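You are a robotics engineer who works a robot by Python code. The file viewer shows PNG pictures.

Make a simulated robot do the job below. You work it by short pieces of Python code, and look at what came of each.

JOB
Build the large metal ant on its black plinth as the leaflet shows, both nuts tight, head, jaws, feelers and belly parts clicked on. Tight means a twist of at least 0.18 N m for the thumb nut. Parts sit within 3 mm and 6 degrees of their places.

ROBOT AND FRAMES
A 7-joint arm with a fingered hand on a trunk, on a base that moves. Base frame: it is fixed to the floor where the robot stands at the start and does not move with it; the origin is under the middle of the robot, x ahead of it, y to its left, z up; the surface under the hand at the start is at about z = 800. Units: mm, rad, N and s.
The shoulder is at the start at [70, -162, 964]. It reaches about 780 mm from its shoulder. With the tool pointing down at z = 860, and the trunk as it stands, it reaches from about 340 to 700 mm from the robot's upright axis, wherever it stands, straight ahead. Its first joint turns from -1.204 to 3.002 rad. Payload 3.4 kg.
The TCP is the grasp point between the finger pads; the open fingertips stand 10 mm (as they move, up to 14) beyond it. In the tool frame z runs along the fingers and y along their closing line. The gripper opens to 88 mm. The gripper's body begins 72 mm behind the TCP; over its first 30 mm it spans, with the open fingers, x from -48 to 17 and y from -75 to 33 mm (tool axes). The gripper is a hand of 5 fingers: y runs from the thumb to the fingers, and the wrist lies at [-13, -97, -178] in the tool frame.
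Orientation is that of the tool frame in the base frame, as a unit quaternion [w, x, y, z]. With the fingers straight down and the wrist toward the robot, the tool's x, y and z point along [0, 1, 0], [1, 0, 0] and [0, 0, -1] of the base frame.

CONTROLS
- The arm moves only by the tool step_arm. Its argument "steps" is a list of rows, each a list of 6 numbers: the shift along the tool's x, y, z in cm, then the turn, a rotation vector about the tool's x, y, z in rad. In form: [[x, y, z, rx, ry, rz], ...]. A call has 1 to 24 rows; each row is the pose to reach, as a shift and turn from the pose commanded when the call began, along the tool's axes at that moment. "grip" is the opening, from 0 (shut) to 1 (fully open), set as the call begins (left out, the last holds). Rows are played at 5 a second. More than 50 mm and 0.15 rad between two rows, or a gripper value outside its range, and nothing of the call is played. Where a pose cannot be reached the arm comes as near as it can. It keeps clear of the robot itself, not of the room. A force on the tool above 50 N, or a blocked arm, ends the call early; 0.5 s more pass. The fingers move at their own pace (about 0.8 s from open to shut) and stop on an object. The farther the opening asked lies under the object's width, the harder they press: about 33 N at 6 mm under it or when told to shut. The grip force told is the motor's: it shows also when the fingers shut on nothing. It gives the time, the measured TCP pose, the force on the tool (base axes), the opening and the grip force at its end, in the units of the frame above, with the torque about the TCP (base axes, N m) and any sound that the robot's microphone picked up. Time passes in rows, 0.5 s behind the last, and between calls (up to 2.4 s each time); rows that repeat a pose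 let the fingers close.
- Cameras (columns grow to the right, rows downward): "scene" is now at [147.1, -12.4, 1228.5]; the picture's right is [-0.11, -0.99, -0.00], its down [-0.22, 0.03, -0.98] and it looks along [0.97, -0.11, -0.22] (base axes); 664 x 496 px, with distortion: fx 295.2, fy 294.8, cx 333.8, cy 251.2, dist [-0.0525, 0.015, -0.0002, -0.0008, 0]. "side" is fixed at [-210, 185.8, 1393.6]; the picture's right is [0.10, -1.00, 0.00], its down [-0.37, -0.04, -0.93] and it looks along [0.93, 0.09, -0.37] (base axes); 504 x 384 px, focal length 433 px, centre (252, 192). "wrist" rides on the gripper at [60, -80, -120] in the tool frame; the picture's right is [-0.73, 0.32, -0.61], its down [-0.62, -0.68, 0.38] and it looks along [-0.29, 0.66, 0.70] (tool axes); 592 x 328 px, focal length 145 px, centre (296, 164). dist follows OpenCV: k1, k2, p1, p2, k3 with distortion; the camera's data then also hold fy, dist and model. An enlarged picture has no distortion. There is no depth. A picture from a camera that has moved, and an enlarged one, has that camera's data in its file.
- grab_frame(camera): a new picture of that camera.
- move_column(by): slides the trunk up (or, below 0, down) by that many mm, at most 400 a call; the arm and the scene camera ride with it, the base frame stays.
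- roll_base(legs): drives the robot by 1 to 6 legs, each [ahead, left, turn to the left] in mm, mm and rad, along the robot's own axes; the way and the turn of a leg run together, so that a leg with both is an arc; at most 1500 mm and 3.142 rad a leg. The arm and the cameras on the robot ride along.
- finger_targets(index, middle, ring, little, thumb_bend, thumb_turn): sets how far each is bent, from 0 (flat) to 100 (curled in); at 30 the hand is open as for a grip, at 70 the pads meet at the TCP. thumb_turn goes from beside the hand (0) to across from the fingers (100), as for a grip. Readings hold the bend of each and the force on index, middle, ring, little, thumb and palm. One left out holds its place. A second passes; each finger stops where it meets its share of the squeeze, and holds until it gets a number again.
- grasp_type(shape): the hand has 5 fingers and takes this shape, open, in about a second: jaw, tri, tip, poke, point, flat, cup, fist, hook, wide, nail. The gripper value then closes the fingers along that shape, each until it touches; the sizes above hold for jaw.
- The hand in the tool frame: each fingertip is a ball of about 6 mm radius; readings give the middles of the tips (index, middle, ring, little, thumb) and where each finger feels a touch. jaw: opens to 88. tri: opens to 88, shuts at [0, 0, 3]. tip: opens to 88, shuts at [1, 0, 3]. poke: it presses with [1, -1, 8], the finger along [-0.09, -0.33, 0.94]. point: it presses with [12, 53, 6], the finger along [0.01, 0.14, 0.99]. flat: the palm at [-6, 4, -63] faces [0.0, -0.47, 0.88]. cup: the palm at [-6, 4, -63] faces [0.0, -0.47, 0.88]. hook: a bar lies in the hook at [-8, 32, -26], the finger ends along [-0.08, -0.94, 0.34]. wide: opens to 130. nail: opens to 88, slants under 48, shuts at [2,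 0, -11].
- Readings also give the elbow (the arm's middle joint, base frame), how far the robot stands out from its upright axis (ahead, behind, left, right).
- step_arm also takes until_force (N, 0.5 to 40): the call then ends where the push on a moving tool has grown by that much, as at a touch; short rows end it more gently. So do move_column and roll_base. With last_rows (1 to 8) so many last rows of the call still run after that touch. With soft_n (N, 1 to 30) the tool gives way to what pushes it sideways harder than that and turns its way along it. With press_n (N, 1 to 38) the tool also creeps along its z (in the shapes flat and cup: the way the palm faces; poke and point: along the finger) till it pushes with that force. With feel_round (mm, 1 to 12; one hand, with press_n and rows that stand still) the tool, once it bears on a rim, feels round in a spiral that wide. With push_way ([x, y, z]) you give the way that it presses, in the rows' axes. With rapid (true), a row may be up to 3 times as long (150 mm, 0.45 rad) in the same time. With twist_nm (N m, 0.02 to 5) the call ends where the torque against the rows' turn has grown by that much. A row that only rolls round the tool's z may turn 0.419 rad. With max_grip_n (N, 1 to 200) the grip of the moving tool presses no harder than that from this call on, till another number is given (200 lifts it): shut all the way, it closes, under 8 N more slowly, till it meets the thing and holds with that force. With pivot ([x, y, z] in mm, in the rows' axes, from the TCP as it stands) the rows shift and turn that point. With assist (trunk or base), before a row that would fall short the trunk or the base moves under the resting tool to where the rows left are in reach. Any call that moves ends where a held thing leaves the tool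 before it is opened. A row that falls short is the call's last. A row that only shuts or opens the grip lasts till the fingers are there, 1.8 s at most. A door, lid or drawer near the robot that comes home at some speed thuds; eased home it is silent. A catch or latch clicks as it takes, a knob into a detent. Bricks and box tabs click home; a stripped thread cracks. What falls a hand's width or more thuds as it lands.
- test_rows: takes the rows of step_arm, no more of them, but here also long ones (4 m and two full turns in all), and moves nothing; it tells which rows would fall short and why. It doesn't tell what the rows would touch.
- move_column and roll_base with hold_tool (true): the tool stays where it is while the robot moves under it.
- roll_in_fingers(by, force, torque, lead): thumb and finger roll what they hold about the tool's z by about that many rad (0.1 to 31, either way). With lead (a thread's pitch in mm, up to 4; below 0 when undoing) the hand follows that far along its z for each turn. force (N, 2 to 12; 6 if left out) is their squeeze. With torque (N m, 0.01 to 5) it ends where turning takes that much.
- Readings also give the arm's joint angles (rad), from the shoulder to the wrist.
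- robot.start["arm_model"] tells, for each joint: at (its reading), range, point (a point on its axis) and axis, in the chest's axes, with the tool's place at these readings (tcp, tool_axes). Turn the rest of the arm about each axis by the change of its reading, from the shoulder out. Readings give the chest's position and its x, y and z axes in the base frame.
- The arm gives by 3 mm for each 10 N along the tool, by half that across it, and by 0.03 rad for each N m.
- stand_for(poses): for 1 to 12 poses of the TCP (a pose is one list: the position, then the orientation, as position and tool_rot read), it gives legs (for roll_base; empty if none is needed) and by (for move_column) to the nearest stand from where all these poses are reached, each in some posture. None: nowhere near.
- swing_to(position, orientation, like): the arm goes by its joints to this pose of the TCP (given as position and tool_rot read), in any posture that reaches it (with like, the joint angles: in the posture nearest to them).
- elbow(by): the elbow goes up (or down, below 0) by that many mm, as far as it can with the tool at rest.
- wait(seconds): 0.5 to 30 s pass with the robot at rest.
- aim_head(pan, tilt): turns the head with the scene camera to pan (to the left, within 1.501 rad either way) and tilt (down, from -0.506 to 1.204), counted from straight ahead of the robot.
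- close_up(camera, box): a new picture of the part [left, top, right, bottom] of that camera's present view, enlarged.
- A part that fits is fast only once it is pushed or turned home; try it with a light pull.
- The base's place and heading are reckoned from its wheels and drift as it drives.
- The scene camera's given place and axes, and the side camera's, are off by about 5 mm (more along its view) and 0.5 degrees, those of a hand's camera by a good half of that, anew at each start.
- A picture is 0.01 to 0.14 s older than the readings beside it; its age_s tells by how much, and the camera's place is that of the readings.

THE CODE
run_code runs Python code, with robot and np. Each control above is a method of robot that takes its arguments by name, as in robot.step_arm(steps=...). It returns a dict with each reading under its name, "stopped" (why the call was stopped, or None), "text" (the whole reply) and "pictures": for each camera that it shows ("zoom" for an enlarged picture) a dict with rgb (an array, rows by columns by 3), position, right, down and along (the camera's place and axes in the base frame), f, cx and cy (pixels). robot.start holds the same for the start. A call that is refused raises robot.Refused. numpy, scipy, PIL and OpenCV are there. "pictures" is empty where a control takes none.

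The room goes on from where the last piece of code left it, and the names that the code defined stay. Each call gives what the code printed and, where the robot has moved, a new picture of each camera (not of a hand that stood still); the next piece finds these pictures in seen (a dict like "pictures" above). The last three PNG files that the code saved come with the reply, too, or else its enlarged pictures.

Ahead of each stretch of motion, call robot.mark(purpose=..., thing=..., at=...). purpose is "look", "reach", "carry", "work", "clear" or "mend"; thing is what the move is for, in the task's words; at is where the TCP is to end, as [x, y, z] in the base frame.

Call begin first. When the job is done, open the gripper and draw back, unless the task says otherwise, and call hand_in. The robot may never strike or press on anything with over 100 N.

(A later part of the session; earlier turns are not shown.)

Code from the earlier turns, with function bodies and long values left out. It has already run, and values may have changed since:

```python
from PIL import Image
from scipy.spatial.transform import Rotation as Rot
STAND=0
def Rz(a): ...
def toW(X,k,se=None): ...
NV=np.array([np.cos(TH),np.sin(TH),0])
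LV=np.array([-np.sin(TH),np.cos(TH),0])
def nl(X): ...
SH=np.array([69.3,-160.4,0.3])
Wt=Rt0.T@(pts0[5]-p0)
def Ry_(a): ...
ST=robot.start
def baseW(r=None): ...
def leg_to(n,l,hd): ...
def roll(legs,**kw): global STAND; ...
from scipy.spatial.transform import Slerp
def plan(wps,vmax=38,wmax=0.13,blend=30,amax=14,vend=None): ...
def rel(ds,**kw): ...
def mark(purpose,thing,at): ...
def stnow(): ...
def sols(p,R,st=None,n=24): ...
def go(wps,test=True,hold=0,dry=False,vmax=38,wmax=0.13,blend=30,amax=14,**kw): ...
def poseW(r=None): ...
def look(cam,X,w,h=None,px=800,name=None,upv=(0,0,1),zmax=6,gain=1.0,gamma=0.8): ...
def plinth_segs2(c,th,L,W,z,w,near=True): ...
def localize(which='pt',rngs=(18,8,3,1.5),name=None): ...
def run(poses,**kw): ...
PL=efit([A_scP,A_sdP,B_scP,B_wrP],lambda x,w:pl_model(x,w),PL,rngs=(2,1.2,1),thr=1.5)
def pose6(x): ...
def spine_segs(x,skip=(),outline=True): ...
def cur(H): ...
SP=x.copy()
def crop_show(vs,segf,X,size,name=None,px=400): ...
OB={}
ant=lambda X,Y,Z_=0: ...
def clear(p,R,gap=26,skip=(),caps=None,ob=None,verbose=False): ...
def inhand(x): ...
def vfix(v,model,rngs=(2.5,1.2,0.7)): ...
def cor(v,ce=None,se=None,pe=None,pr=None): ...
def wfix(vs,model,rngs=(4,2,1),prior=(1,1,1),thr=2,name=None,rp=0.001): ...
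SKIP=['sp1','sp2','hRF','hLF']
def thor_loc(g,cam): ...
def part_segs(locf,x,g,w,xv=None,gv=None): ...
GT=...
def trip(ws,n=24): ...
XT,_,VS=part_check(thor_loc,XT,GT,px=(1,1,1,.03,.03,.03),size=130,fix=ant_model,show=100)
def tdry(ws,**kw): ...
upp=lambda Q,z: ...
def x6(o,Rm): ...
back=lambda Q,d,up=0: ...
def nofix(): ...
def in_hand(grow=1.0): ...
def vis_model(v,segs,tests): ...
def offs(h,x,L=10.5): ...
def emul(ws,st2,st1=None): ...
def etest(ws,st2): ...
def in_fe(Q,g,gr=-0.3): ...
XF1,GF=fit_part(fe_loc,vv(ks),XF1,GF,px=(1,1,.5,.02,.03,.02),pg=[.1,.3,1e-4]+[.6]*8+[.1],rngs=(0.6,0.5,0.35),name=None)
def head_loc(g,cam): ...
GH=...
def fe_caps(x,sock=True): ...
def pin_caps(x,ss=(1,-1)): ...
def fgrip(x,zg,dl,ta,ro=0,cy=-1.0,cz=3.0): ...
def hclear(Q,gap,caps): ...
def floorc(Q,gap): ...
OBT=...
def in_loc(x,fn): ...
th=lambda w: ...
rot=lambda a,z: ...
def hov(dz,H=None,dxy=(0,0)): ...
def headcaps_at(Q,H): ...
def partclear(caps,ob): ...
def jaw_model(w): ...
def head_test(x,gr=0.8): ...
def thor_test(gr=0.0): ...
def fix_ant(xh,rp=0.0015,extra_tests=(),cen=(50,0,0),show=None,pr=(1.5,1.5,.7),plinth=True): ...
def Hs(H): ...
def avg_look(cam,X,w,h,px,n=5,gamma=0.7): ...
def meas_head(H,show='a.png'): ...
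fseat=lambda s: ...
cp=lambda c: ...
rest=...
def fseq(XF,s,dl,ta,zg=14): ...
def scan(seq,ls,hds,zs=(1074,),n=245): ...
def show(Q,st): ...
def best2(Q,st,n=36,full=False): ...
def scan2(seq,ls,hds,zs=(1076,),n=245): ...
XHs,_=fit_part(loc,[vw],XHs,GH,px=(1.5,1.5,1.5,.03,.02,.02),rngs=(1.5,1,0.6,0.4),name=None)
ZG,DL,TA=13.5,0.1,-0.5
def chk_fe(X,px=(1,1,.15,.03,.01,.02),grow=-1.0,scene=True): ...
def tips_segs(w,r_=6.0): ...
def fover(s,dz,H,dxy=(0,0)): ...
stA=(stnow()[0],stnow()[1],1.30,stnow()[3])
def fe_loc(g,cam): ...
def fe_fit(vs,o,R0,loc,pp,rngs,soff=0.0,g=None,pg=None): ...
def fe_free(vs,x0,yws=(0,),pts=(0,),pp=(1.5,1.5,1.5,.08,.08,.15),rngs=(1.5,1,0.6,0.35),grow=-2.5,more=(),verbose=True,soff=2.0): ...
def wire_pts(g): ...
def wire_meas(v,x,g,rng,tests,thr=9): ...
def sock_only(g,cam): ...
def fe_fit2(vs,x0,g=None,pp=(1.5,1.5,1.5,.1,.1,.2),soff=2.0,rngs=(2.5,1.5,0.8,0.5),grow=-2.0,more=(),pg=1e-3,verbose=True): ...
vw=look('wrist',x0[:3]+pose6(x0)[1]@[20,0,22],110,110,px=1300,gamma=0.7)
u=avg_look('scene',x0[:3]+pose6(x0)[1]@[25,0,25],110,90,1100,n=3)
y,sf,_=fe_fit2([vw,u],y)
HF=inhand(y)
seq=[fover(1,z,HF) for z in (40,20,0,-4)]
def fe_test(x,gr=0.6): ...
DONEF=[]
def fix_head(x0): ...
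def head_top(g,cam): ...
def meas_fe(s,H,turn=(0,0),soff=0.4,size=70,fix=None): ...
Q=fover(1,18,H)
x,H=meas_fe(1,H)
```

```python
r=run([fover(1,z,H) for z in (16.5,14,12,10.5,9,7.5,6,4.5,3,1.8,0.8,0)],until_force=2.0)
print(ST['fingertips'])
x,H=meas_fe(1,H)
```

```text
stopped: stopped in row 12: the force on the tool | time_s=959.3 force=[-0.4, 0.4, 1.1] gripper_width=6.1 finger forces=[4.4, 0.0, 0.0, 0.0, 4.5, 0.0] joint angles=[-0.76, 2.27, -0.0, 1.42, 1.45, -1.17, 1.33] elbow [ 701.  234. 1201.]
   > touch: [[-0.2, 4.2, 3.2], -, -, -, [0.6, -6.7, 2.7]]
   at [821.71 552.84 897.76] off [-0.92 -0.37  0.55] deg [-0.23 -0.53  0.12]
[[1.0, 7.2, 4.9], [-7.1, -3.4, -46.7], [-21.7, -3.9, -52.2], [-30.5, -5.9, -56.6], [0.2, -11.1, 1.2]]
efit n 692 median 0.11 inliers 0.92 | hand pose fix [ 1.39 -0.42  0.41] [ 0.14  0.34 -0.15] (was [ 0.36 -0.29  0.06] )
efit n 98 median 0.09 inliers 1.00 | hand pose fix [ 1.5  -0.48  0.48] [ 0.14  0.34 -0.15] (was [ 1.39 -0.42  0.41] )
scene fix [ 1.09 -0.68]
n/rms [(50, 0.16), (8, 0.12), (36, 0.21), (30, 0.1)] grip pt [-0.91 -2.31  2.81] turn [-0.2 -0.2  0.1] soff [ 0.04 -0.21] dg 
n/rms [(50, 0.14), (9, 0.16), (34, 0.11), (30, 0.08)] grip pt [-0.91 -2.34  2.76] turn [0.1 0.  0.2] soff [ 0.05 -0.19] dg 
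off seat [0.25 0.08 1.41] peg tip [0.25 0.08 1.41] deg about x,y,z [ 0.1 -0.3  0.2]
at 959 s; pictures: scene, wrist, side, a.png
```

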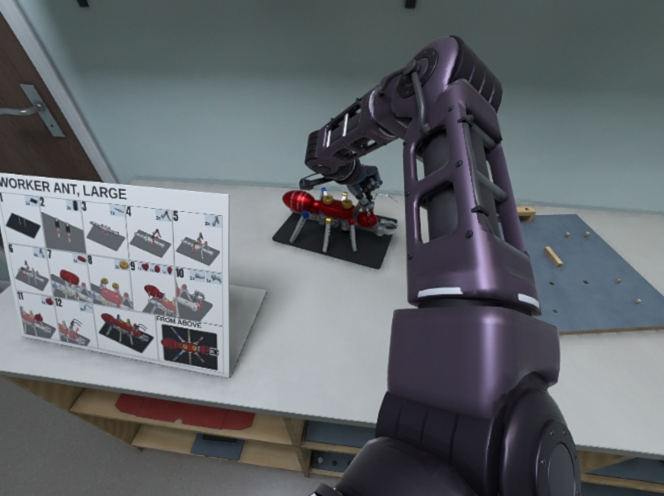

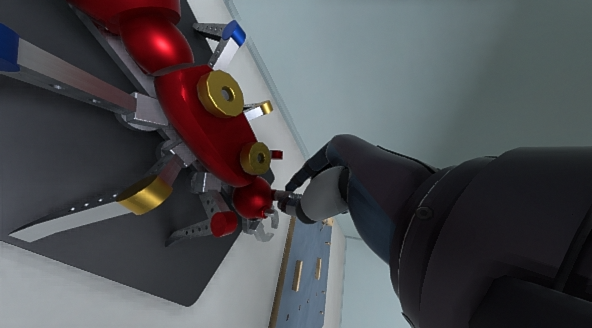

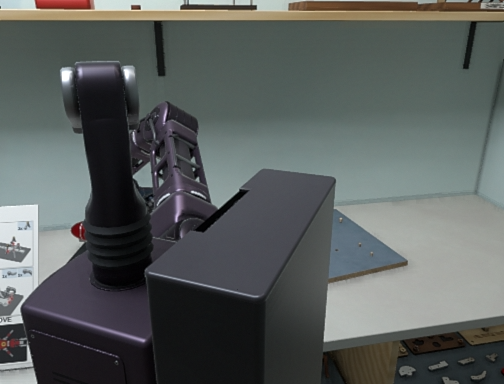

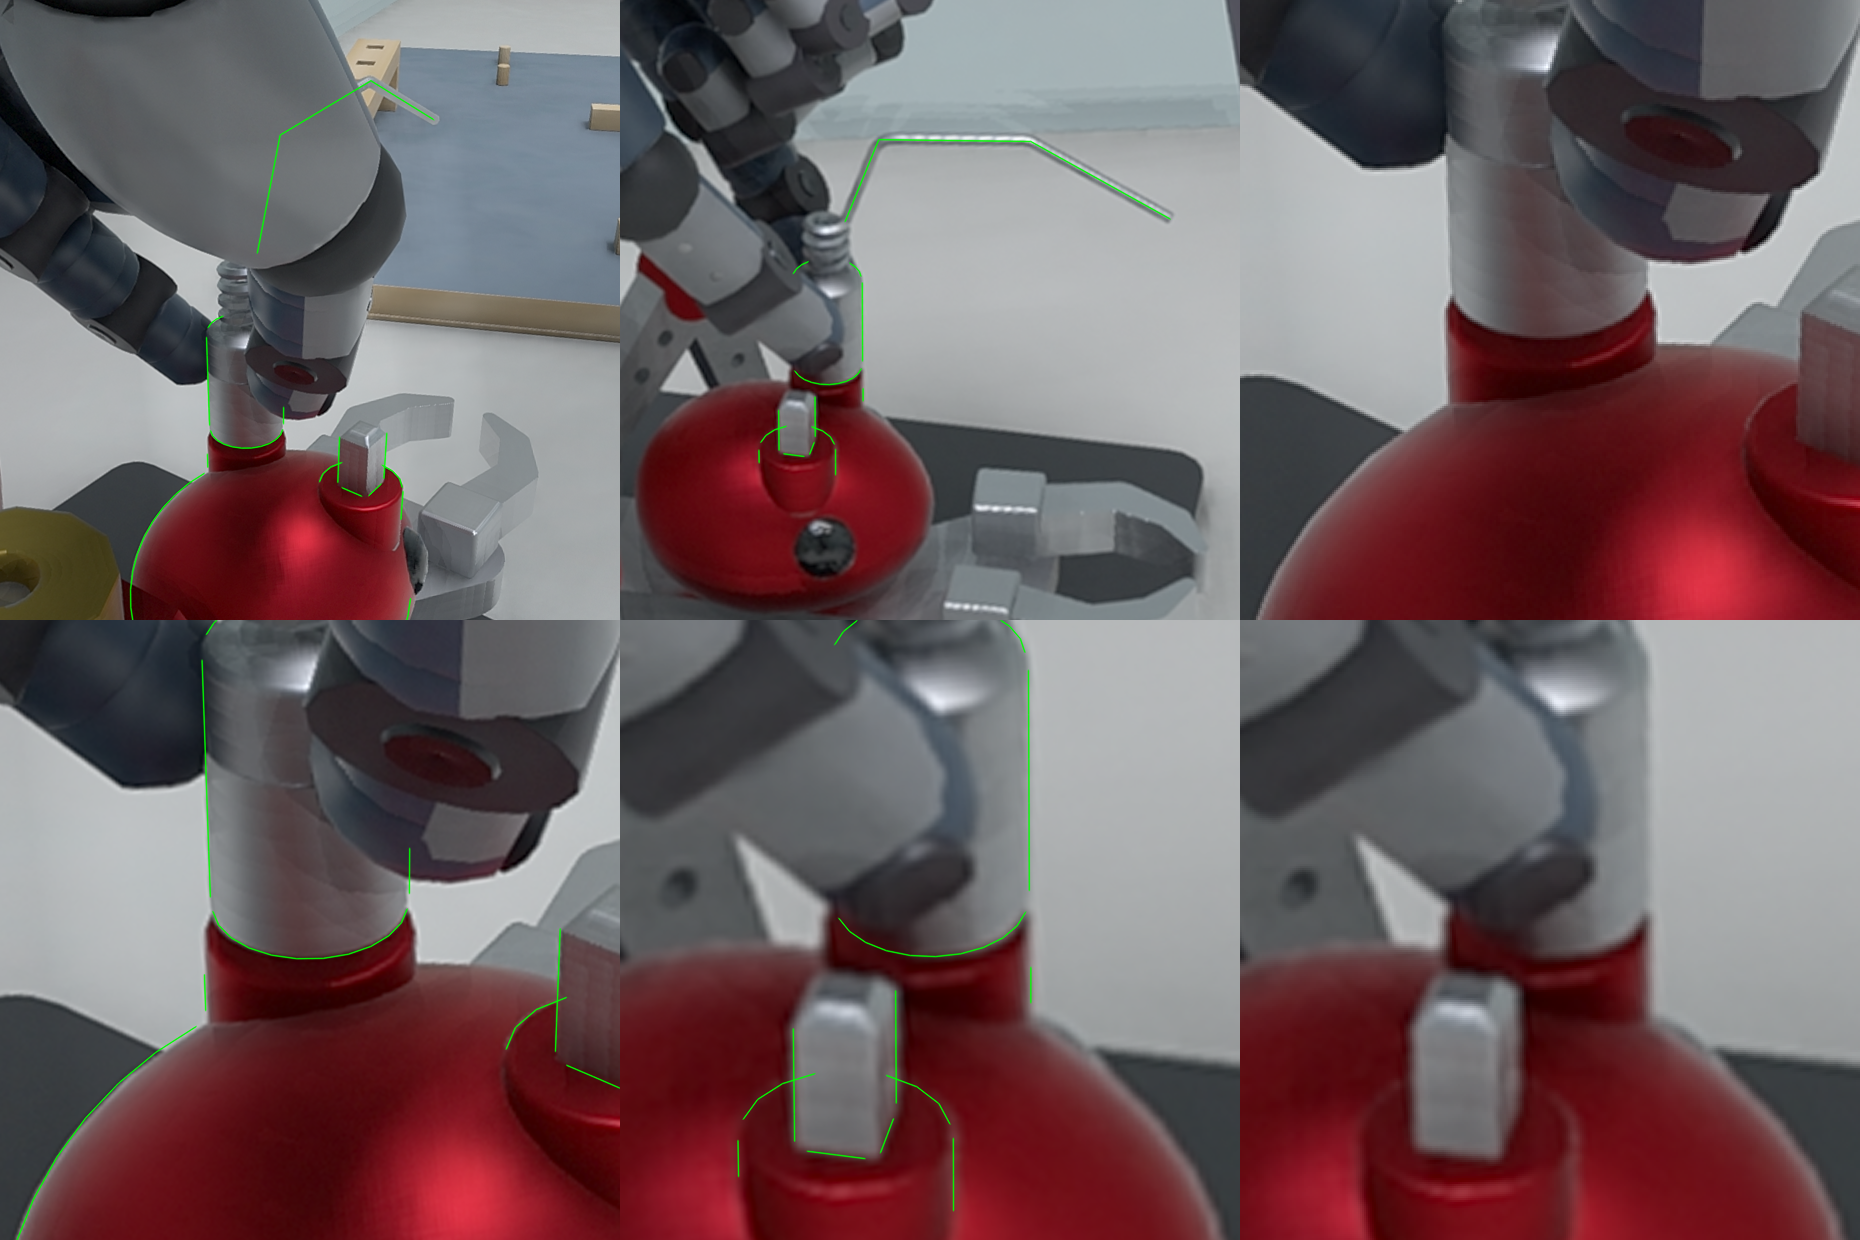

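```python
mark('work','feelers',fover(1,0,H)[0])
r=rel([[0,0,z] for z in (0,-0.6,-1.2,-1.8,-2.4,-3.0,-3.6,-4.2)],until_force=5.5,grip=0,max_grip_n=9.5)
print(ST['fingertips'])
x,H=meas_fe(1,H)
```

```text
stopped: no | time_s=961.2 force=[0.6, 0.7, 4.6] gripper_width=5.2 finger forces=[8.6, 0.0, 0.1, 0.1, 9.2, 0.1] joint angles=[-0.77, 2.27, 0.0, 1.41, 1.45, -1.17, 1.33] elbow [ 701.  236. 1196.]
   > touch: [[0.1, 4.0, 4.1], -, -, -, [-0.9, -6.7, 3.3]]
   > heard: snap
   at [821.93 554.77 895.38]
[[1.0, 6.9, 3.7], [-7.3, -2.1, -49.6], [-21.6, -3.2, -53.8], [-30.2, -5.0, -58.9], [0.2, -10.4, 2.7]]
efit n 669 median 0.10 inliers 0.93 | hand pose fix [ 0.79 -1.16  0.12] [ 0.12  0.29 -0.12] (was [ 0.45  0.02 -0.62] )
efit n 98 median 0.09 inliers 1.00 | hand pose fix [ 0.86 -1.21  0.23] [ 0.12  0.29 -0.12] (was [ 0.79 -1.16  0.12] )
scene fix [ 1.08 -0.68]
n/rms [(49, 0.29), (9, 0.16), (41, 0.33), (30, 0.1)] grip pt [-1.85 -2.29  2.35] turn [-0.9 -0.  -0.5] soff [-0.01 -0.09] dg 
n/rms [(42, 0.14), (10, 0.2), (34, 0.07), (30, 0.09)] grip pt [-1.86 -2.18  2.41] turn [ 0.6 -0.1  0.3] soff [-0.05 -0.12] dg 
off seat [ 0.03 -0.2   0.25] peg tip [ 0.03 -0.2   0.25] deg about x,y,z [-0.2 -0.4  0.1]
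at 961 s; pictures: scene, wrist, side, a.png
```

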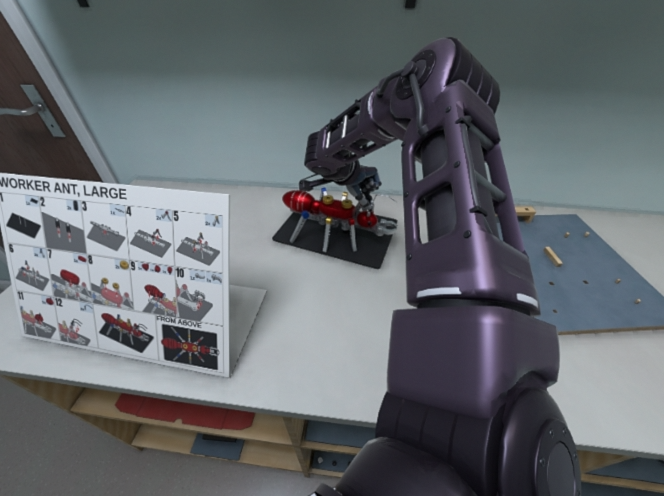

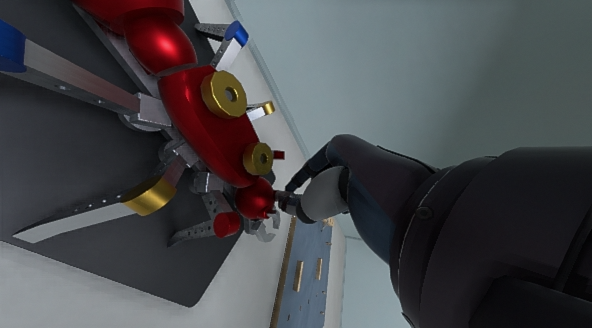

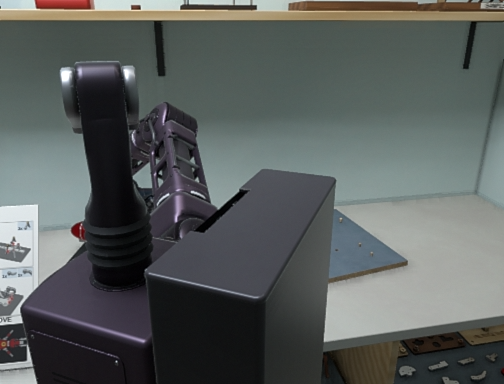

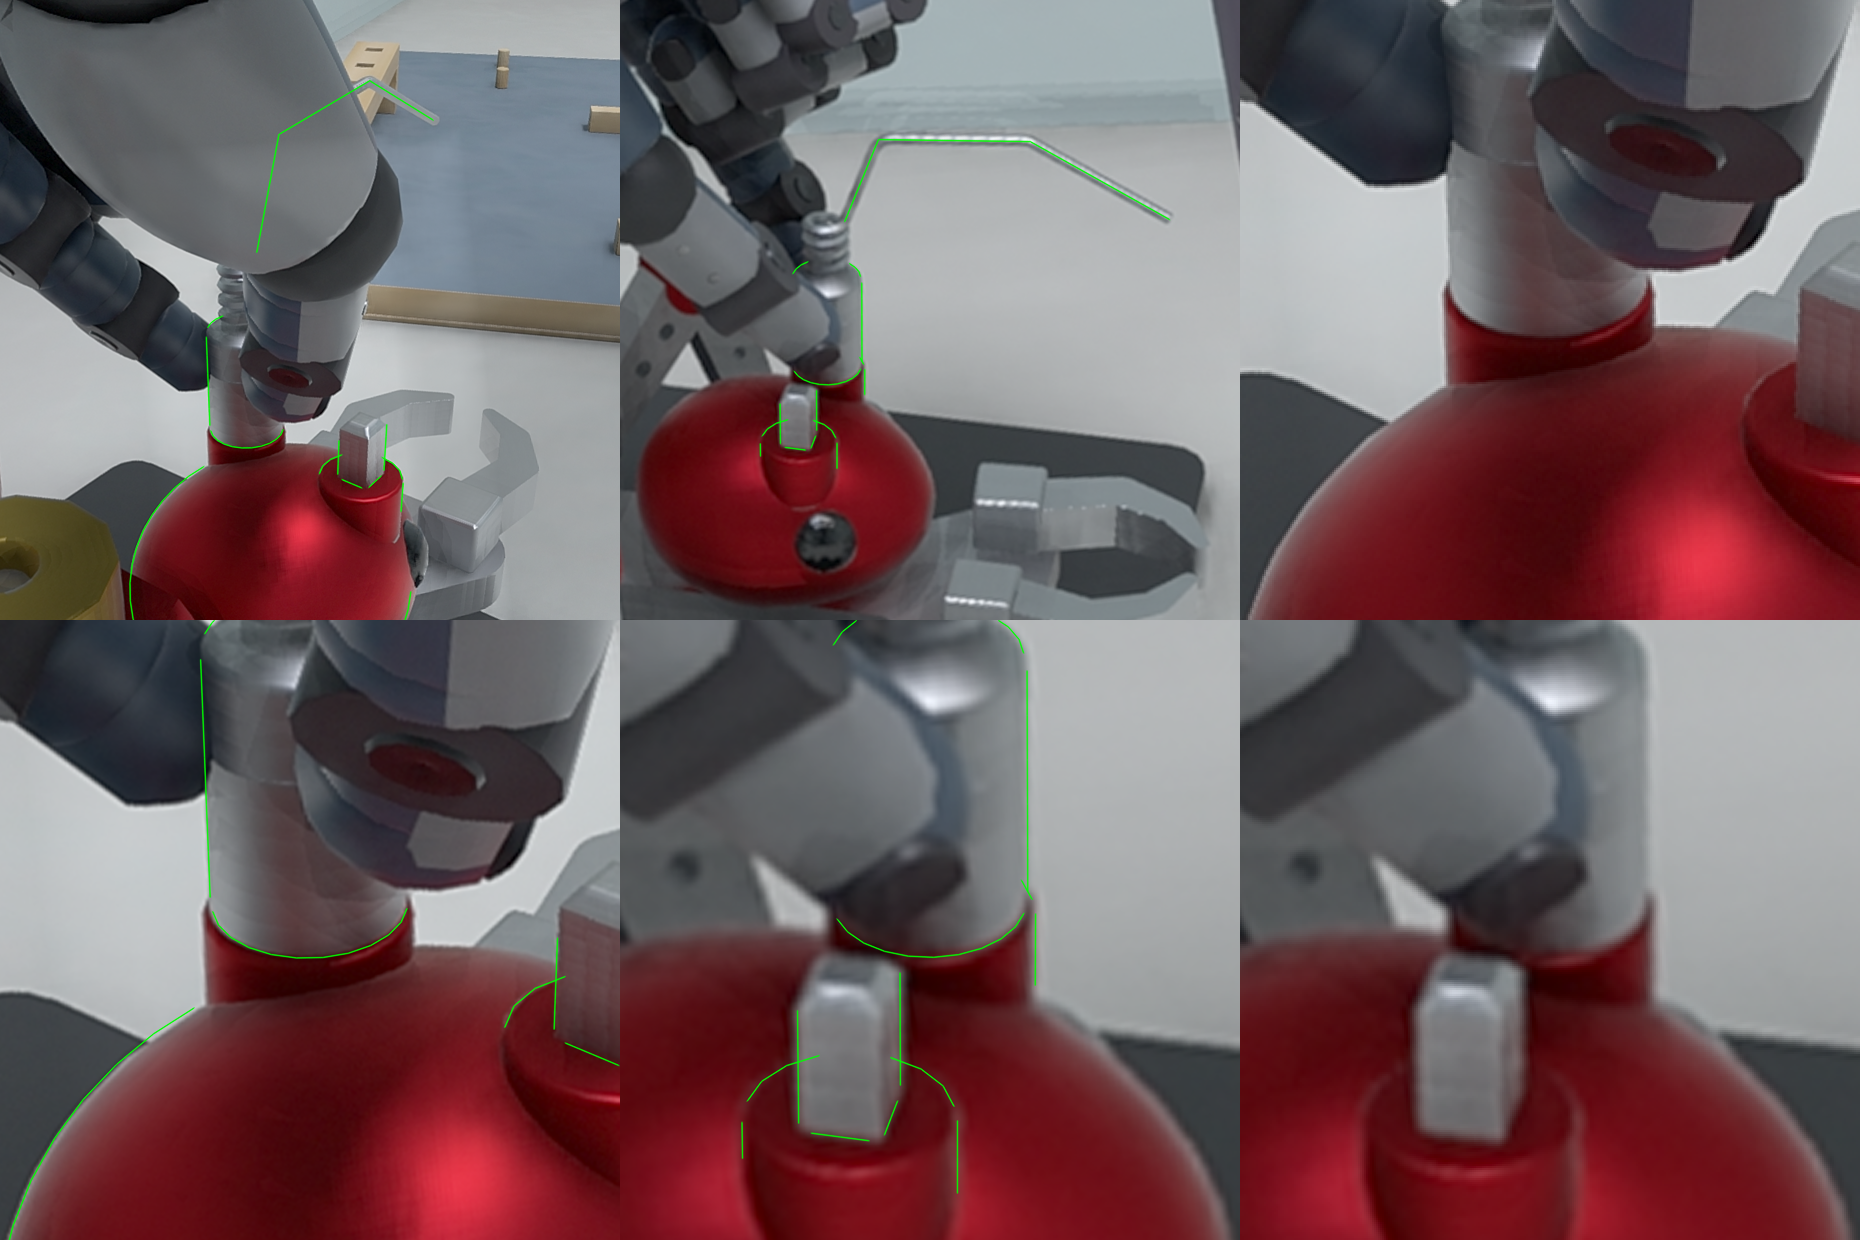

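```python
XF2s=x.copy()
r=rel([[0,0,z] for z in (1.4,2.6,3.5,4.2,4.8,4.8,4.8)],until_force=6.6)
print(ST['fingertips'])
x,H=meas_fe(1,H)
```

```text
stopped: no | time_s=963.1 force=[0.0, 1.8, -2.6] gripper_width=5.9 finger forces=[7.7, 0.1, 0.0, 0.0, 6.4, 0.1] joint angles=[-0.75, 2.27, -0.0, 1.42, 1.44, -1.17, 1.33] elbow [ 703.  232. 1204.]
   > mean force: [0.22, 0.82, -2.55]
   > touch: [[-0.3, 4.7, 3.5], -, -, -, [0.1, -7.4, 3.1]]
   at [822.43 554.35 897.99]
[[1.0, 6.9, 3.7], [-7.3, -2.1, -49.6], [-20.6, -3.8, -53.4], [-30.2, -5.0, -58.9], [1.5, -11.3, 2.8]]
efit n 696 median 0.10 inliers 0.94 | hand pose fix [ 0.16 -0.94 -1.38] [ 0.03  0.33 -0.15] (was [ 0.43 -0.01 -1.21] )
efit n 98 median 0.09 inliers 1.00 | hand pose fix [ 0.28 -1.04 -1.32] [ 0.03  0.33 -0.15] (was [ 0.16 -0.94 -1.38] )
scene fix [ 1.04 -0.67]
n/rms [(47, 0.2), (9, 0.18), (40, 0.38), (30, 0.08)] grip pt [-0.8  -2.21  3.6 ] turn [0.1 0.  0. ] soff [ 0.1  -0.09] dg 
n/rms [(49, 0.14), (10, 0.17), (33, 0.16), (30, 0.07)] grip pt [-0.87 -2.12  3.77] turn [0.5 0.  0.1] soff [-0.05 -0.3 ] dg 
off seat [ 0.06 -0.11  0.22] peg tip [ 0.06 -0.11  0.22] deg about x,y,z [ 0.4 -0.3  0.3]
at 963 s; pictures: scene, wrist, side, a.png
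```

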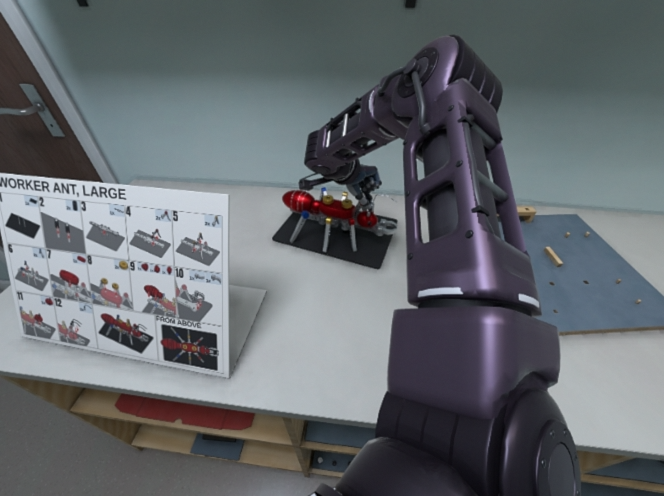

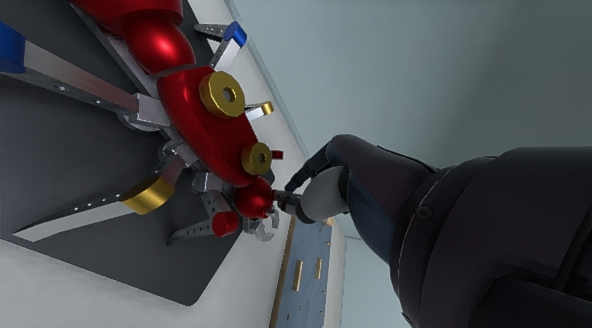

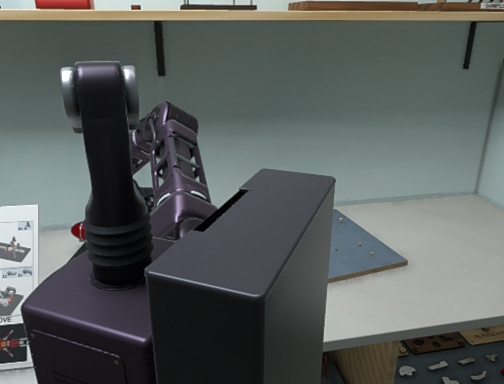

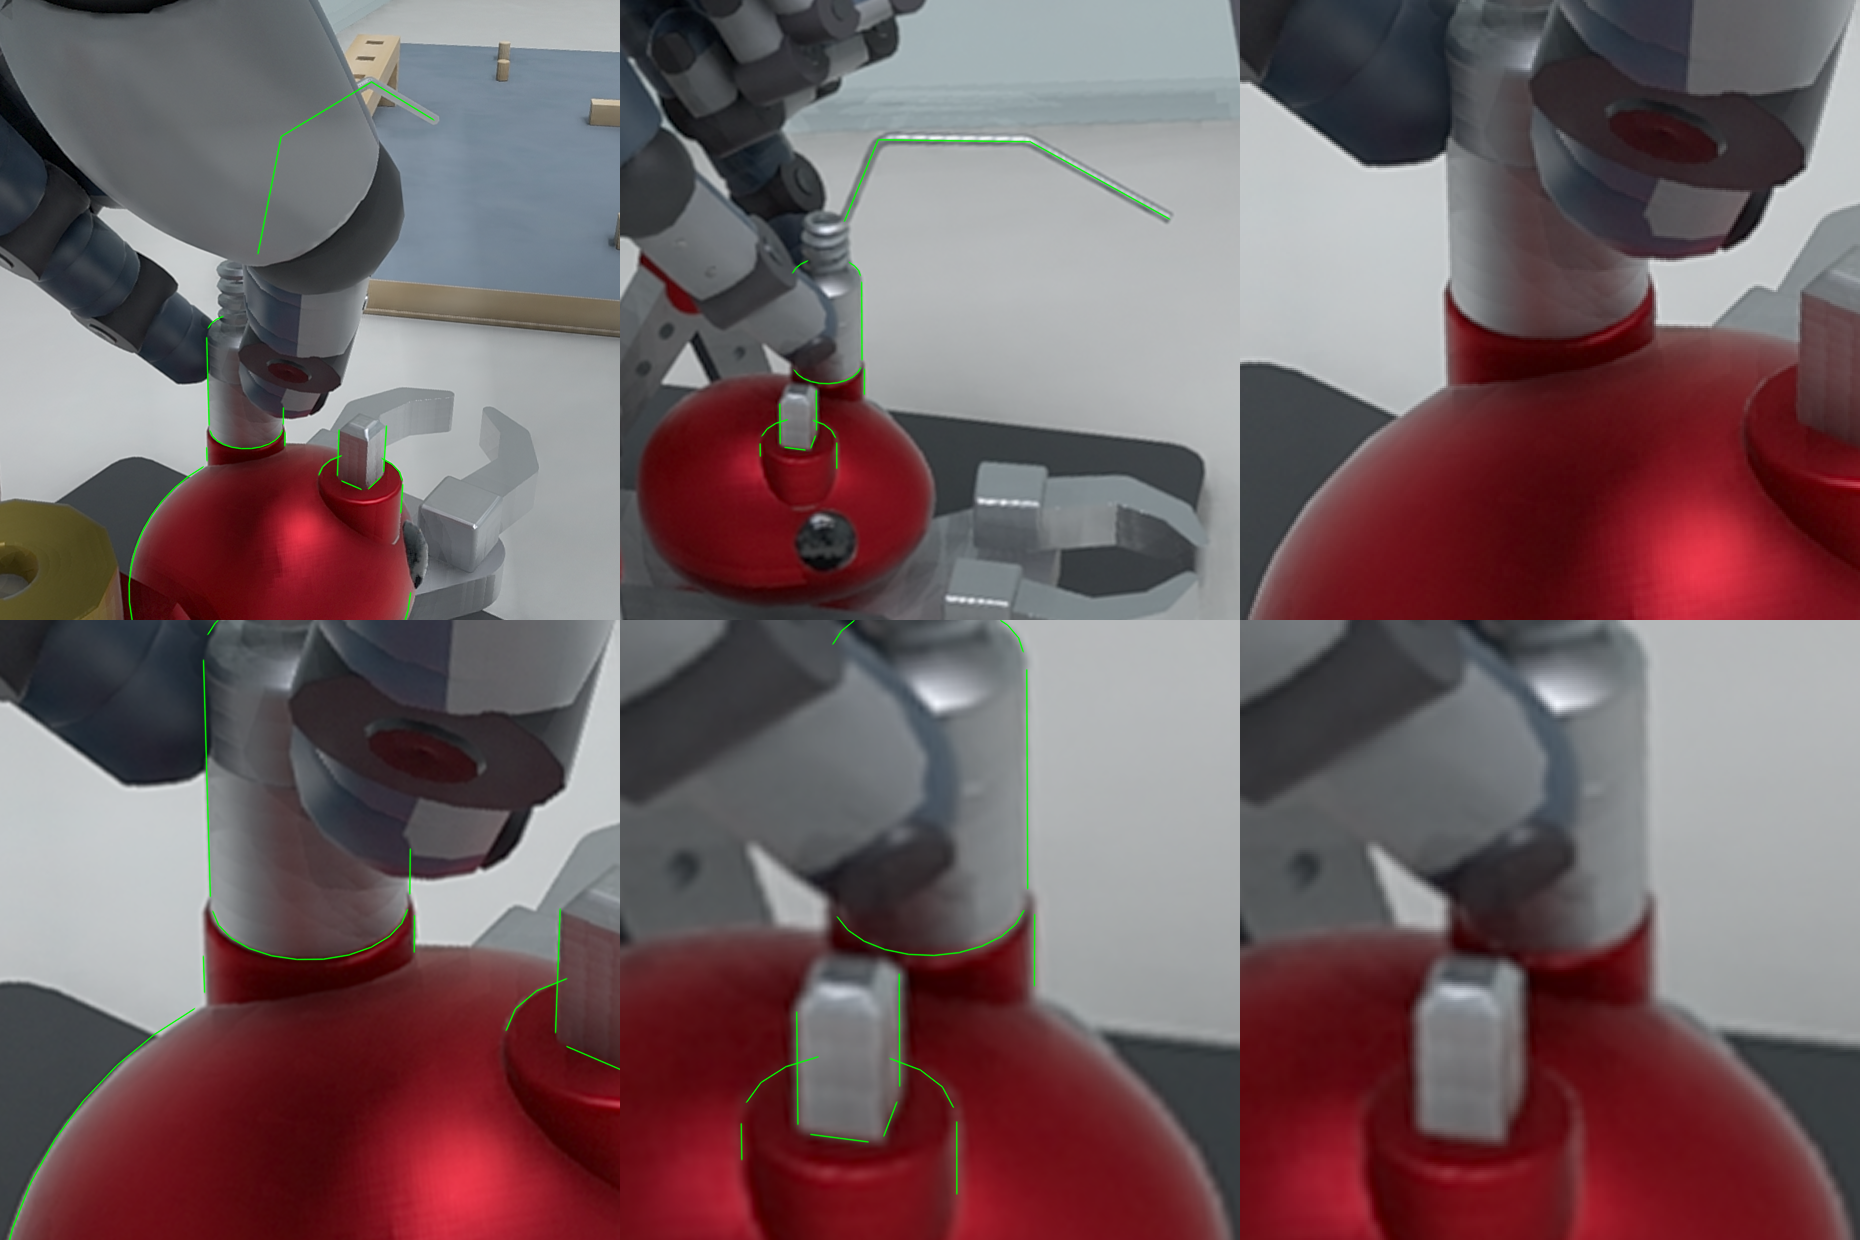

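```python
DONEF=[XF2s];OB['feF']=fe_caps(XF2s);OBT.pop('fe2',None)
other=cp(OB['feF']);xs=fseat(-1);ow=cp(fe_caps(xs,False))
for dl in (0.2,0.3,0.4,0.5,0.6,0.7):
    for ta in (-0.35,-0.5,-0.65,-0.8):
        Q=fgrip(xs,13.5,dl,ta,cy=0)
        print(dl,ta,'rest %.1f'%hclear(Q,26,rest),'other(18,26)',[round(hclear(Q,g,other),1) for g in (18.3,26)],'on the way down',round(min(hclear(upp(Q,z),18.3,other) for z in (4,8,12,16,22,30)),1),'out',round(min(hclear(back(Q,z),26,other) for z in (4,8,12,16,22,30)),1),'wire',[round(hclear(Q,g,ow),1) for g in (18.3,30)],'floor',round(floorc(fgrip(XF1,13.5,dl,ta),33),1))
```

```text
0.2 -0.35 rest 7.1 other(18,26) [-1.6, -3.8] on the way down -1.2 out -2.0 wire [1.2, 4.8] floor 4.9
0.2 -0.5 rest 7.0 other(18,26) [-1.0, -3.4] on the way down 0.3 out -1.7 wire [1.2, 5.9] floor 4.9
0.2 -0.65 rest 7.0 other(18,26) [-0.8, -3.1] on the way down 0.3 out -1.5 wire [1.2, 5.8] floor 4.9
0.2 -0.8 rest 7.0 other(18,26) [-0.5, -2.9] on the way down 0.4 out -1.3 wire [1.1, 5.8] floor 4.9
0.3 -0.35 rest 6.9 other(18,26) [-0.2, -2.3] on the way down 0.8 out -1.0 wire [1.2, 5.4] floor 4.0
0.3 -0.5 rest 6.8 other(18,26) [0.1, -2.1] on the way down 1.2 out -0.7 wire [1.2, 5.9] floor 4.0
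0.3 -0.65 rest 6.8 other(18,26) [0.4, -2.1] on the way down 1.1 out -0.4 wire [1.2, 5.8] floor 4.0
0.3 -0.8 rest 6.8 other(18,26) [0.7, -2.2] on the way down 1.1 out -0.2 wire [1.1, 5.8] floor 4.0
0.4 -0.35 rest 6.7 other(18,26) [0.9, -1.1] on the way down 1.8 out 0.1 wire [1.2, 5.9] floor 3.2
0.4 -0.5 rest 6.7 other(18,26) [1.3, -1.1] on the way down 1.7 out 0.5 wire [1.2, 5.9] floor 3.2
0.4 -0.65 rest 6.7 other(18,26) [1.6, -1.2] on the way down 1.7 out 0.8 wire [1.2, 5.8] floor 3.2
0.4 -0.8 rest 6.6 other(18,26) [1.5, -1.2] on the way down 1.6 out 1.1 wire [1.1, 5.8] floor 3.2
0.5 -0.35 rest 6.6 other(18,26) [2.1, -0.0] on the way down 2.4 out 1.3 wire [1.2, 5.9] floor 2.4
0.5 -0.5 rest 6.6 other(18,26) [2.3, -0.0] on the way down 2.4 out 1.7 wire [1.2, 5.9] floor 2.4
0.5 -0.65 rest 6.5 other(18,26) [2.2, -0.1] on the way down 2.3 out 2.1 wire [1.2, 5.8] floor 2.4
0.5 -0.8 rest 6.5 other(18,26) [2.2, -0.2] on the way down 2.3 out 2.4 wire [1.1, 5.8] floor 2.4
0.6 -0.35 rest 6.6 other(18,26) [3.0, 1.2] on the way down 3.1 out 2.5 wire [1.2, 5.9] floor 1.6
0.6 -0.5 rest 6.5 other(18,26) [3.0, 1.1] on the way down 3.1 out 3.0 wire [1.2, 5.9] floor 1.6
0.6 -0.65 rest 6.5 other(18,26) [2.9, 1.1] on the way down 3.0 out 3.4 wire [1.2, 5.8] floor 1.6
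0.6 -0.8 rest 6.4 other(18,26) [2.9, 1.0] on the way down 3.0 out 3.7 wire [1.1, 5.8] floor 1.6
0.7 -0.35 rest 6.5 other(18,26) [3.8, 2.4] on the way down 3.9 out 3.8 wire [1.2, 5.9] floor 0.9
0.7 -0.5 rest 6.5 other(18,26) [3.8, 2.4] on the way down 3.9 out 4.3 wire [1.2, 5.9] floor 0.9
0.7 -0.65 rest 6.4 other(18,26) [3.7, 2.3] on the way down 3.8 out 4.7 wire [1.2, 5.8] floor 0.9
0.7 -0.8 rest 6.4 other(18,26) [3.7, 2.2] on the way down 3.8 out 5.0 wire [1.1, 5.8] floor 0.9
at 963 s; pictures: none, as the robot has not moved
```

```python
for ta in (-0.45,-0.6,-0.75):
    print('fe1',ta);scan2(fseq(XF1,-1,0.55,ta,13.5),(-100,-50,0,50,100,150,200,255),(0.9,1.0,1.15,1.3,1.45,1.6),n=247)
print(nl(XF1[:3]),nl(xs[:3]))
```

```text
fe1 -0.45
z 1076    hd (0.9, 1.0, 1.15, 1.3, 1.45, 1.6)
 -100  0.42/-1.00 |  0.44/-1.00 |  0.39/-1.00 |  0.32/-1.00 |  0.34/-1.00 |  0.32/ 0.13
  -50  0.37/-1.00 |  0.37/-1.00 |  0.33/-1.00 |  0.33/ 0.10 |  0.27/ 0.15 |  0.22/ 0.14
    0  0.30/-1.00 |  0.30/-1.00 |  0.25/ 0.18 |  0.25/ 0.15 |  0.19/ 0.12 |  0.14/ 0.27
   50  0.22/ 0.22 |  0.23/ 0.22 |  0.17/ 0.17 |  0.16/ 0.12 |  0.09/ 0.24 |  0.06/ 0.36
  100  0.12/ 0.23 |  0.13/ 0.17 |  0.08/ 0.13 |  0.06/ 0.19 | -1.00/ 0.34 | -1.00/ 0.38
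  150  0.04/ 0.19 |  0.02/ 0.21 |  0.01/ 0.17 | -1.00/ 0.32 | -1.00/ 0.38 | -1.00/ 0.38
  200 -1.00/ 0.23 | -1.00/ 0.15 | -1.00/ 0.29 | -1.00/ 0.36 | -1.00/ 0.38 | -1.00/ 0.43
  255 -1.00/ 0.19 | -1.00/ 0.22 | -1.00/ 0.35 | -1.00/ 0.38 | -1.00/ 0.45 | -1.00/ 0.42
fe1 -0.6
z 1076    hd (0.9, 1.0, 1.15, 1.3, 1.45, 1.6)
 -100  0.58/-1.00 |  0.55/-1.00 |  0.45/-1.00 |  0.43/-1.00 |  0.43/-1.00 |  0.24/-1.00
  -50  0.50/-1.00 |  0.44/-1.00 |  0.40/-1.00 |  0.39/-1.00 |  0.32/ 0.11 |  0.14/ 0.08
    0  0.40/-1.00 |  0.36/-1.00 |  0.39/ 0.12 |  0.31/ 0.08 |  0.23/ 0.07 |  0.07/ 0.18
   50  0.31/ 0.01 |  0.29/ 0.14 |  0.30/ 0.13 |  0.22/ 0.09 |  0.16/ 0.16 |  0.02/ 0.25
  100  0.23/ 0.17 |  0.19/ 0.14 |  0.19/ 0.08 |  0.12/ 0.12 |  0.09/ 0.22 | -1.00/ 0.30
  150  0.15/ 0.15 |  0.10/ 0.11 |  0.08/ 0.08 |  0.01/ 0.19 | -1.00/ 0.26 | -1.00/ 0.35
  200  0.03/ 0.13 |  0.02/ 0.12 | -1.00/ 0.18 | -1.00/ 0.24 | -1.00/ 0.33 | -1.00/ 0.37
  255 -1.00/ 0.16 | -1.00/ 0.14 | -1.00/ 0.25 | -1.00/ 0.33 | -1.00/ 0.38 | -1.00/ 0.44
fe1 -0.75
z 1076    hd (0.9, 1.0, 1.15, 1.3, 1.45, 1.6)
 -100  0.48/-1.00 |  0.43/-1.00 |  0.38/-1.00 |  0.36/-1.00 |  0.36/-1.00 |  0.17/-1.00
  -50  0.46/-1.00 |  0.43/-1.00 |  0.39/-1.00 |  0.38/-1.00 |  0.24/ 0.01 |  0.04/ 0.04
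    0  0.48/-1.00 |  0.45/-1.00 |  0.43/-1.00 |  0.31/ 0.06 |  0.13/ 0.08 | -1.00/ 0.09
   50  0.37/-1.00 |  0.42/ 0.08 |  0.34/ 0.04 |  0.23/ 0.08 |  0.06/ 0.12 | -1.00/ 0.23
  100  0.32/ 0.09 |  0.30/ 0.09 |  0.24/ 0.06 |  0.18/ 0.11 |  0.03/ 0.19 | -1.00/ 0.28
  150  0.21/ 0.11 |  0.21/ 0.05 |  0.14/ 0.07 |  0.09/ 0.16 |  0.00/ 0.26 | -1.00/ 0.33
  200  0.09/ 0.07 |  0.09/ 0.04 |  0.02/ 0.14 | -1.00/ 0.22 | -1.00/ 0.29 | -1.00/ 0.33
  255 -1.00/ 0.06 | -1.00/ 0.10 | -1.00/ 0.21 | -1.00/ 0.27 | -1.00/ 0.32 | -1.00/ 0.43
[694.31  18.48 819.59] [923.74 294.64 881.4 ]
at 963 s; pictures: none, as the robot has not moved
```

```python
sc_=robot.grab_frame(camera='scene')['pictures']['scene'];camW=toW(sc_['position'],STAND);b_,h_=baseW();camL=Rz(-h_)@(camW-b_);print(camL,SH,Wt)
def seg_d(a,b,c,d):
    P=np.linspace(a,b,60);Q=np.linspace(c,d,40);return np.linalg.norm(P[:,None]-Q[None],axis=2).min()
def los(Q,st,X):
    n_,l,hd,zc=st;b=NV*n_+LV*l;cam=b+Rz(hd)@camL+[0,0,zc-1076];sh=b+[0,0,zc]+Rz(hd)@SH;wr=Q[0]+Q[1]@Wt
    s=[x for x in sols(*Q,st,48) if x[1][5]<-0.2 and x[2][2]>930 and x[1][4]>0];s.sort(key=lambda x:-min(x[0],(571-x[3])/50))
    if not s: return None
    e=s[0][2];return round(s[0][0],2),np.round(s[0][1],2).tolist(),round(s[0][3]),'los upper/fore',round(seg_d(cam,X,sh,e)),round(seg_d(cam,X,e,wr))
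print('now',los(poseW(),stnow(),fseat(1)[:3]),ST['joint angles'])
for st,ta in [((247,50,1.0,1076),-0.45),((247,30,1.15,1076),-0.45),((247,30,1.45,1076),-0.5),((247,50,1.3,1076),-0.55),((247,255,1.3,1076),-0.55),((247,200,1.3,1076),-0.55)]:
    sq_=fseq(XF1,-1,0.55,ta,13.5);print(st,ta)
    print('   pick',los(sq_[1],st,XF1[:3]));print('   put ',los(sq_[3],st,xs[:3]))
```

```text
[ 103.8   -67.04 1290.4 ] [  69.3 -160.4    0.3] [ -12.57  -96.93 -177.88]
now (np.float64(0.27), [-0.76, 2.28, -0.02, 1.41, 1.48, -1.14, 1.32], 472, 'los upper/fore', 68, 113) [-0.754, 2.271, -0.002, 1.424, 1.445, -1.171, 1.33]
(247, 50, 1.0, 1076) -0.45
   pick (np.float64(0.28), [1.84, 1.68, -2.18, 1.77, 2.51, -1.13, -1.56], 406, 'los upper/fore', 121, 208)
   put  (np.float64(0.22), [1.79, 0.3, -2.25, 0.85, 1.35, -1.19, 0.94], 543, 'los upper/fore', 76, 60)
(247, 30, 1.15, 1076) -0.45
   pick (np.float64(0.28), [1.42, 1.83, -1.84, 1.82, 2.58, -1.08, -1.63], 398, 'los upper/fore', 109, 208)
   put  (np.float64(0.19), [1.82, 0.48, -2.26, 0.96, 1.29, -1.23, 1.0], 533, 'los upper/fore', 87, 70)
(247, 30, 1.45, 1076) -0.5
   pick (np.float64(0.26), [1.46, 2.27, -1.93, 1.82, 2.6, -1.14, -1.77], 398, 'los upper/fore', 79, 209)
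   put  (np.float64(0.17), [-0.99, 2.39, 0.29, 1.25, 1.44, -1.08, 1.16], 497, 'los upper/fore', 80, 97)
(247, 50, 1.3, 1076) -0.55
   pick (np.float64(0.28), [1.58, 2.16, -1.94, 1.85, 2.5, -1.14, -1.7], 391, 'los upper/fore', 89, 207)
   put  (np.float64(0.09), [1.91, 0.74, -2.33, 1.18, 1.17, -1.32, 1.06], 506, 'los upper/fore', 97, 78)
(247, 255, 1.3, 1076) -0.55
   pick None
   put  (np.float64(0.4), [-0.45, 2.15, -0.17, 1.77, 1.07, -1.01, 1.26], 406, 'los upper/fore', 102, 85)
(247, 200, 1.3, 1076) -0.55
   pick None
   put  (np.float64(0.31), [-0.67, 2.19, 0.11, 1.67, 1.13, -1.1, 1.24], 426, 'los upper/fore', 104, 89)
at 963 s; pictures: none, as the robot has not moved
```

```python
DL,TA=0.55,-0.5
Qp=fgrip(XF1,ZG,DL,TA,cy=-1.2,cz=2.8);Qs=fgrip(xs,ZG,DL,TA,cy=-2.2,cz=3.2)
p,R=poseW();Qo=back((p,R),42,up=6)
print('out',[round(hclear((p+(Qo[0]-p)*t,R),26,other),1) for t in (0,.1,.2,.3,.5,.7,1)],[round(hclear((p+(Qo[0]-p)*t+R[:,1]*-1.2,R),26,cp(pin_caps(XHs,(-1,)))),1) for t in (0,.2,.5)])
for stB in [(247,35,1.47,1076),(247,20,1.5,1076),(247,45,1.42,1076)]:
    Qhh=upp(back(Qp,40),35);Qe=emul([Qhh],stB)[0]
    mid=(np.array([p[0]-45,p[1]+5,975.]),Slerp([0,1],Rot.from_matrix([R,Qe[1]]))(0.2).as_matrix())
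    ws=[Qo,mid,Qe]
    print(stB,np.round(Qe[0]),tdry(ws),[best2(Q,stB) for Q in (Qhh,back(Qp,40),Qp,upp(Qp,40),upp(Qs,55),upp(Qs,20),Qs)])
    print('   ',trip(ws+emul([back(Qp,40),Qp,upp(Qp,50),upp(Qs,60),upp(Qs,20),upp(Qs,-4)],stB)))
    for yw in (-0.12,0.12):
        Q2=fgrip(xs,ZG,DL+yw,TA-0.06);print('   ',yw,best2(Q2,stB),trip(ws+emul([back(Qp,40),Qp,upp(Qp,50),upp(Q2,60),upp(Q2,20),upp(Q2,-4)],stB)))
print(Qp)
```

```text
out [-2.5, -1.9, 0.3, 1.6, 5.9, 13.3, 25.4] [0.3, 6.5, 19.1]
(247, 35, 1.47, 1076) [625. 347. 906.] (20, 'every row is in reach') [0.11, 0.17, 0.23, 0.2, 0.22, 0.23, 0.18]
    every row is in reach
    -0.12 0.11 every row is in reach
    0.12 0.2 every row is in reach
(247, 20, 1.5, 1076) [624. 348. 906.] (20, 'every row is in reach') [0.14, 0.2, 0.23, 0.21, 0.22, 0.21, 0.18]
    every row is in reach
    -0.12 0.1 every row is in reach
    0.12 0.19 every row is in reach
(247, 45, 1.42, 1076) [624. 360. 906.] (20, 'every row is in reach') [0.1, 0.16, 0.25, 0.18, 0.2, 0.19, 0.15]
    every row is in reach
    -0.12 0.09 every row is in reach
    0.12 0.17 every row is in reach
(array([666.7 , 221.12, 833.6 ]), array([[-0.75, -0.62, -0.23],
       [-0.66,  0.72,  0.2 ],
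       [ 0.05,  0.3 , -0.95]]))
at 963 s; pictures: scene, wrist, side
```

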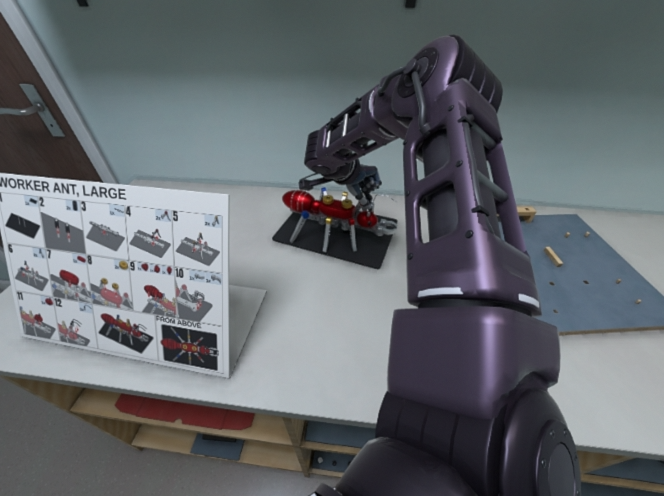

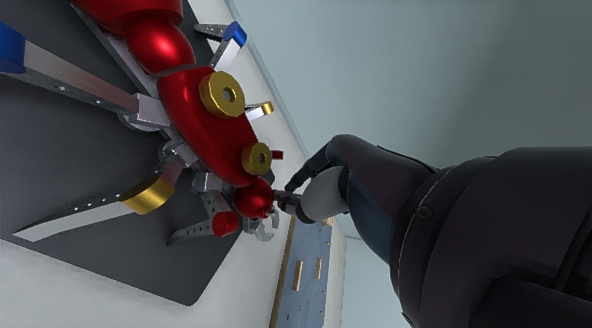

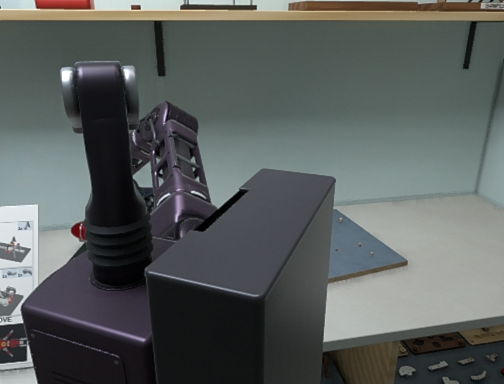

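```python
stB=(247,22,1.5,stnow()[3]);Qhh=upp(back(Qp,40),28);Qe=emul([Qhh],stB)[0]
p,R=poseW()
mid=(np.array([p[0]-62,p[1]-12,962.]),Slerp([0,1],Rot.from_matrix([R,Qe[1]]))(0.16).as_matrix())
ws=[(Qo[0]-R[:,1]*1.0,R),mid,Qe]
cl=[(np.round(Q[0]).tolist(),clear(*Q,gap=30,ob={**OB,**OBT})[0]) for Q in plan(ws,blend=22)]
print(cl);print(tdry(ws,blend=22))
assert min(c[1][0] for c in cl[2:])>12
mark('clear','feelers',Qo[0])
r=rel([-R[:,1]*0.5+[0,0,-1],-R[:,1]*1.0+[0,0,-1.2]],grip=14.5/88,max_grip_n=200)
print(ST['fingertips'])
assert max(ST['finger forces'])<1.0 and not r['stopped']
mark('reach','feelers',Qp[0])
r=go(ws,blend=22,amax=11)
v2=look('scene',ant(100,0,45),170,140,px=1100,gamma=0.7,name='a.png')
```

```text
[([821.0, 558.0, 908.0], (2.8, 'feF')), ([819.0, 568.0, 929.0], (16.7, 'feF')), ([798.0, 563.0, 948.0], (22.4, 'feF')), ([776.0, 550.0, 956.0], (33.5, 'feF')), ([758.0, 538.0, 960.0], (49.2, 'feF')), ([748.0, 524.0, 956.0], (56.9, 'feF')), ([738.0, 510.0, 952.0], (64.9, 'feF')), ([729.0, 496.0, 948.0], (74.6, 'feF')), ([719.0, 482.0, 943.0], (83.5, 'feF')), ([709.0, 468.0, 939.0], (92.5, 'feF')), ([700.0, 454.0, 934.0], (99.8, 'feF')), ([690.0, 440.0, 930.0], (102.1, 'floor')), ([680.0, 426.0, 925.0], (97.2, 'floor')), ([670.0, 412.0, 921.0], (92.3, 'floor')), ([661.0, 398.0, 916.0], (87.3, 'floor')), ([651.0, 384.0, 912.0], (82.2, 'floor')), ([641.0, 370.0, 908.0], (77.2, 'floor')), ([632.0, 357.0, 903.0], (72.3, 'floor')), ([626.0, 349.0, 901.0], (69.4, 'floor')), ([624.0, 346.0, 900.0], (68.2, 'floor'))]
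(20, 'every row is in reach')
stopped: no | time_s=964.0 force=[-0.2, 0.0, -0.5] gripper_width=12.1 finger forces=[0.0, 0.0, 0.0, 0.0, 0.1, 0.0] joint angles=[-0.76, 2.27, 0.0, 1.42, 1.45, -1.17, 1.33] elbow [ 702.  233. 1199.]
   at [823.23 553.5  898.18]
[[0.1, 12.3, 3.5], [-6.9, -1.6, -47.6], [-20.6, -3.8, -53.4], [-31.0, -4.8, -57.3], [1.1, -14.0, 1.9]]
stopped: no | time_s=968.7 force=[-0.4, 0.4, -0.2] gripper_width=16.9 finger forces=[0.1, 0.0, 0.1, 0.0, 0.1, 0.0] joint angles=[1.54, 2.4, -1.71, 1.84, 2.51, -1.33, -1.54] elbow [ 499.  -72. 1081.]
   at [621.67 344.54 897.02] off [-2.53 -1.09 -2.63] deg [-0.36 -0.41  0.04]
at 969 s; pictures: scene, wrist, side, a.png
```

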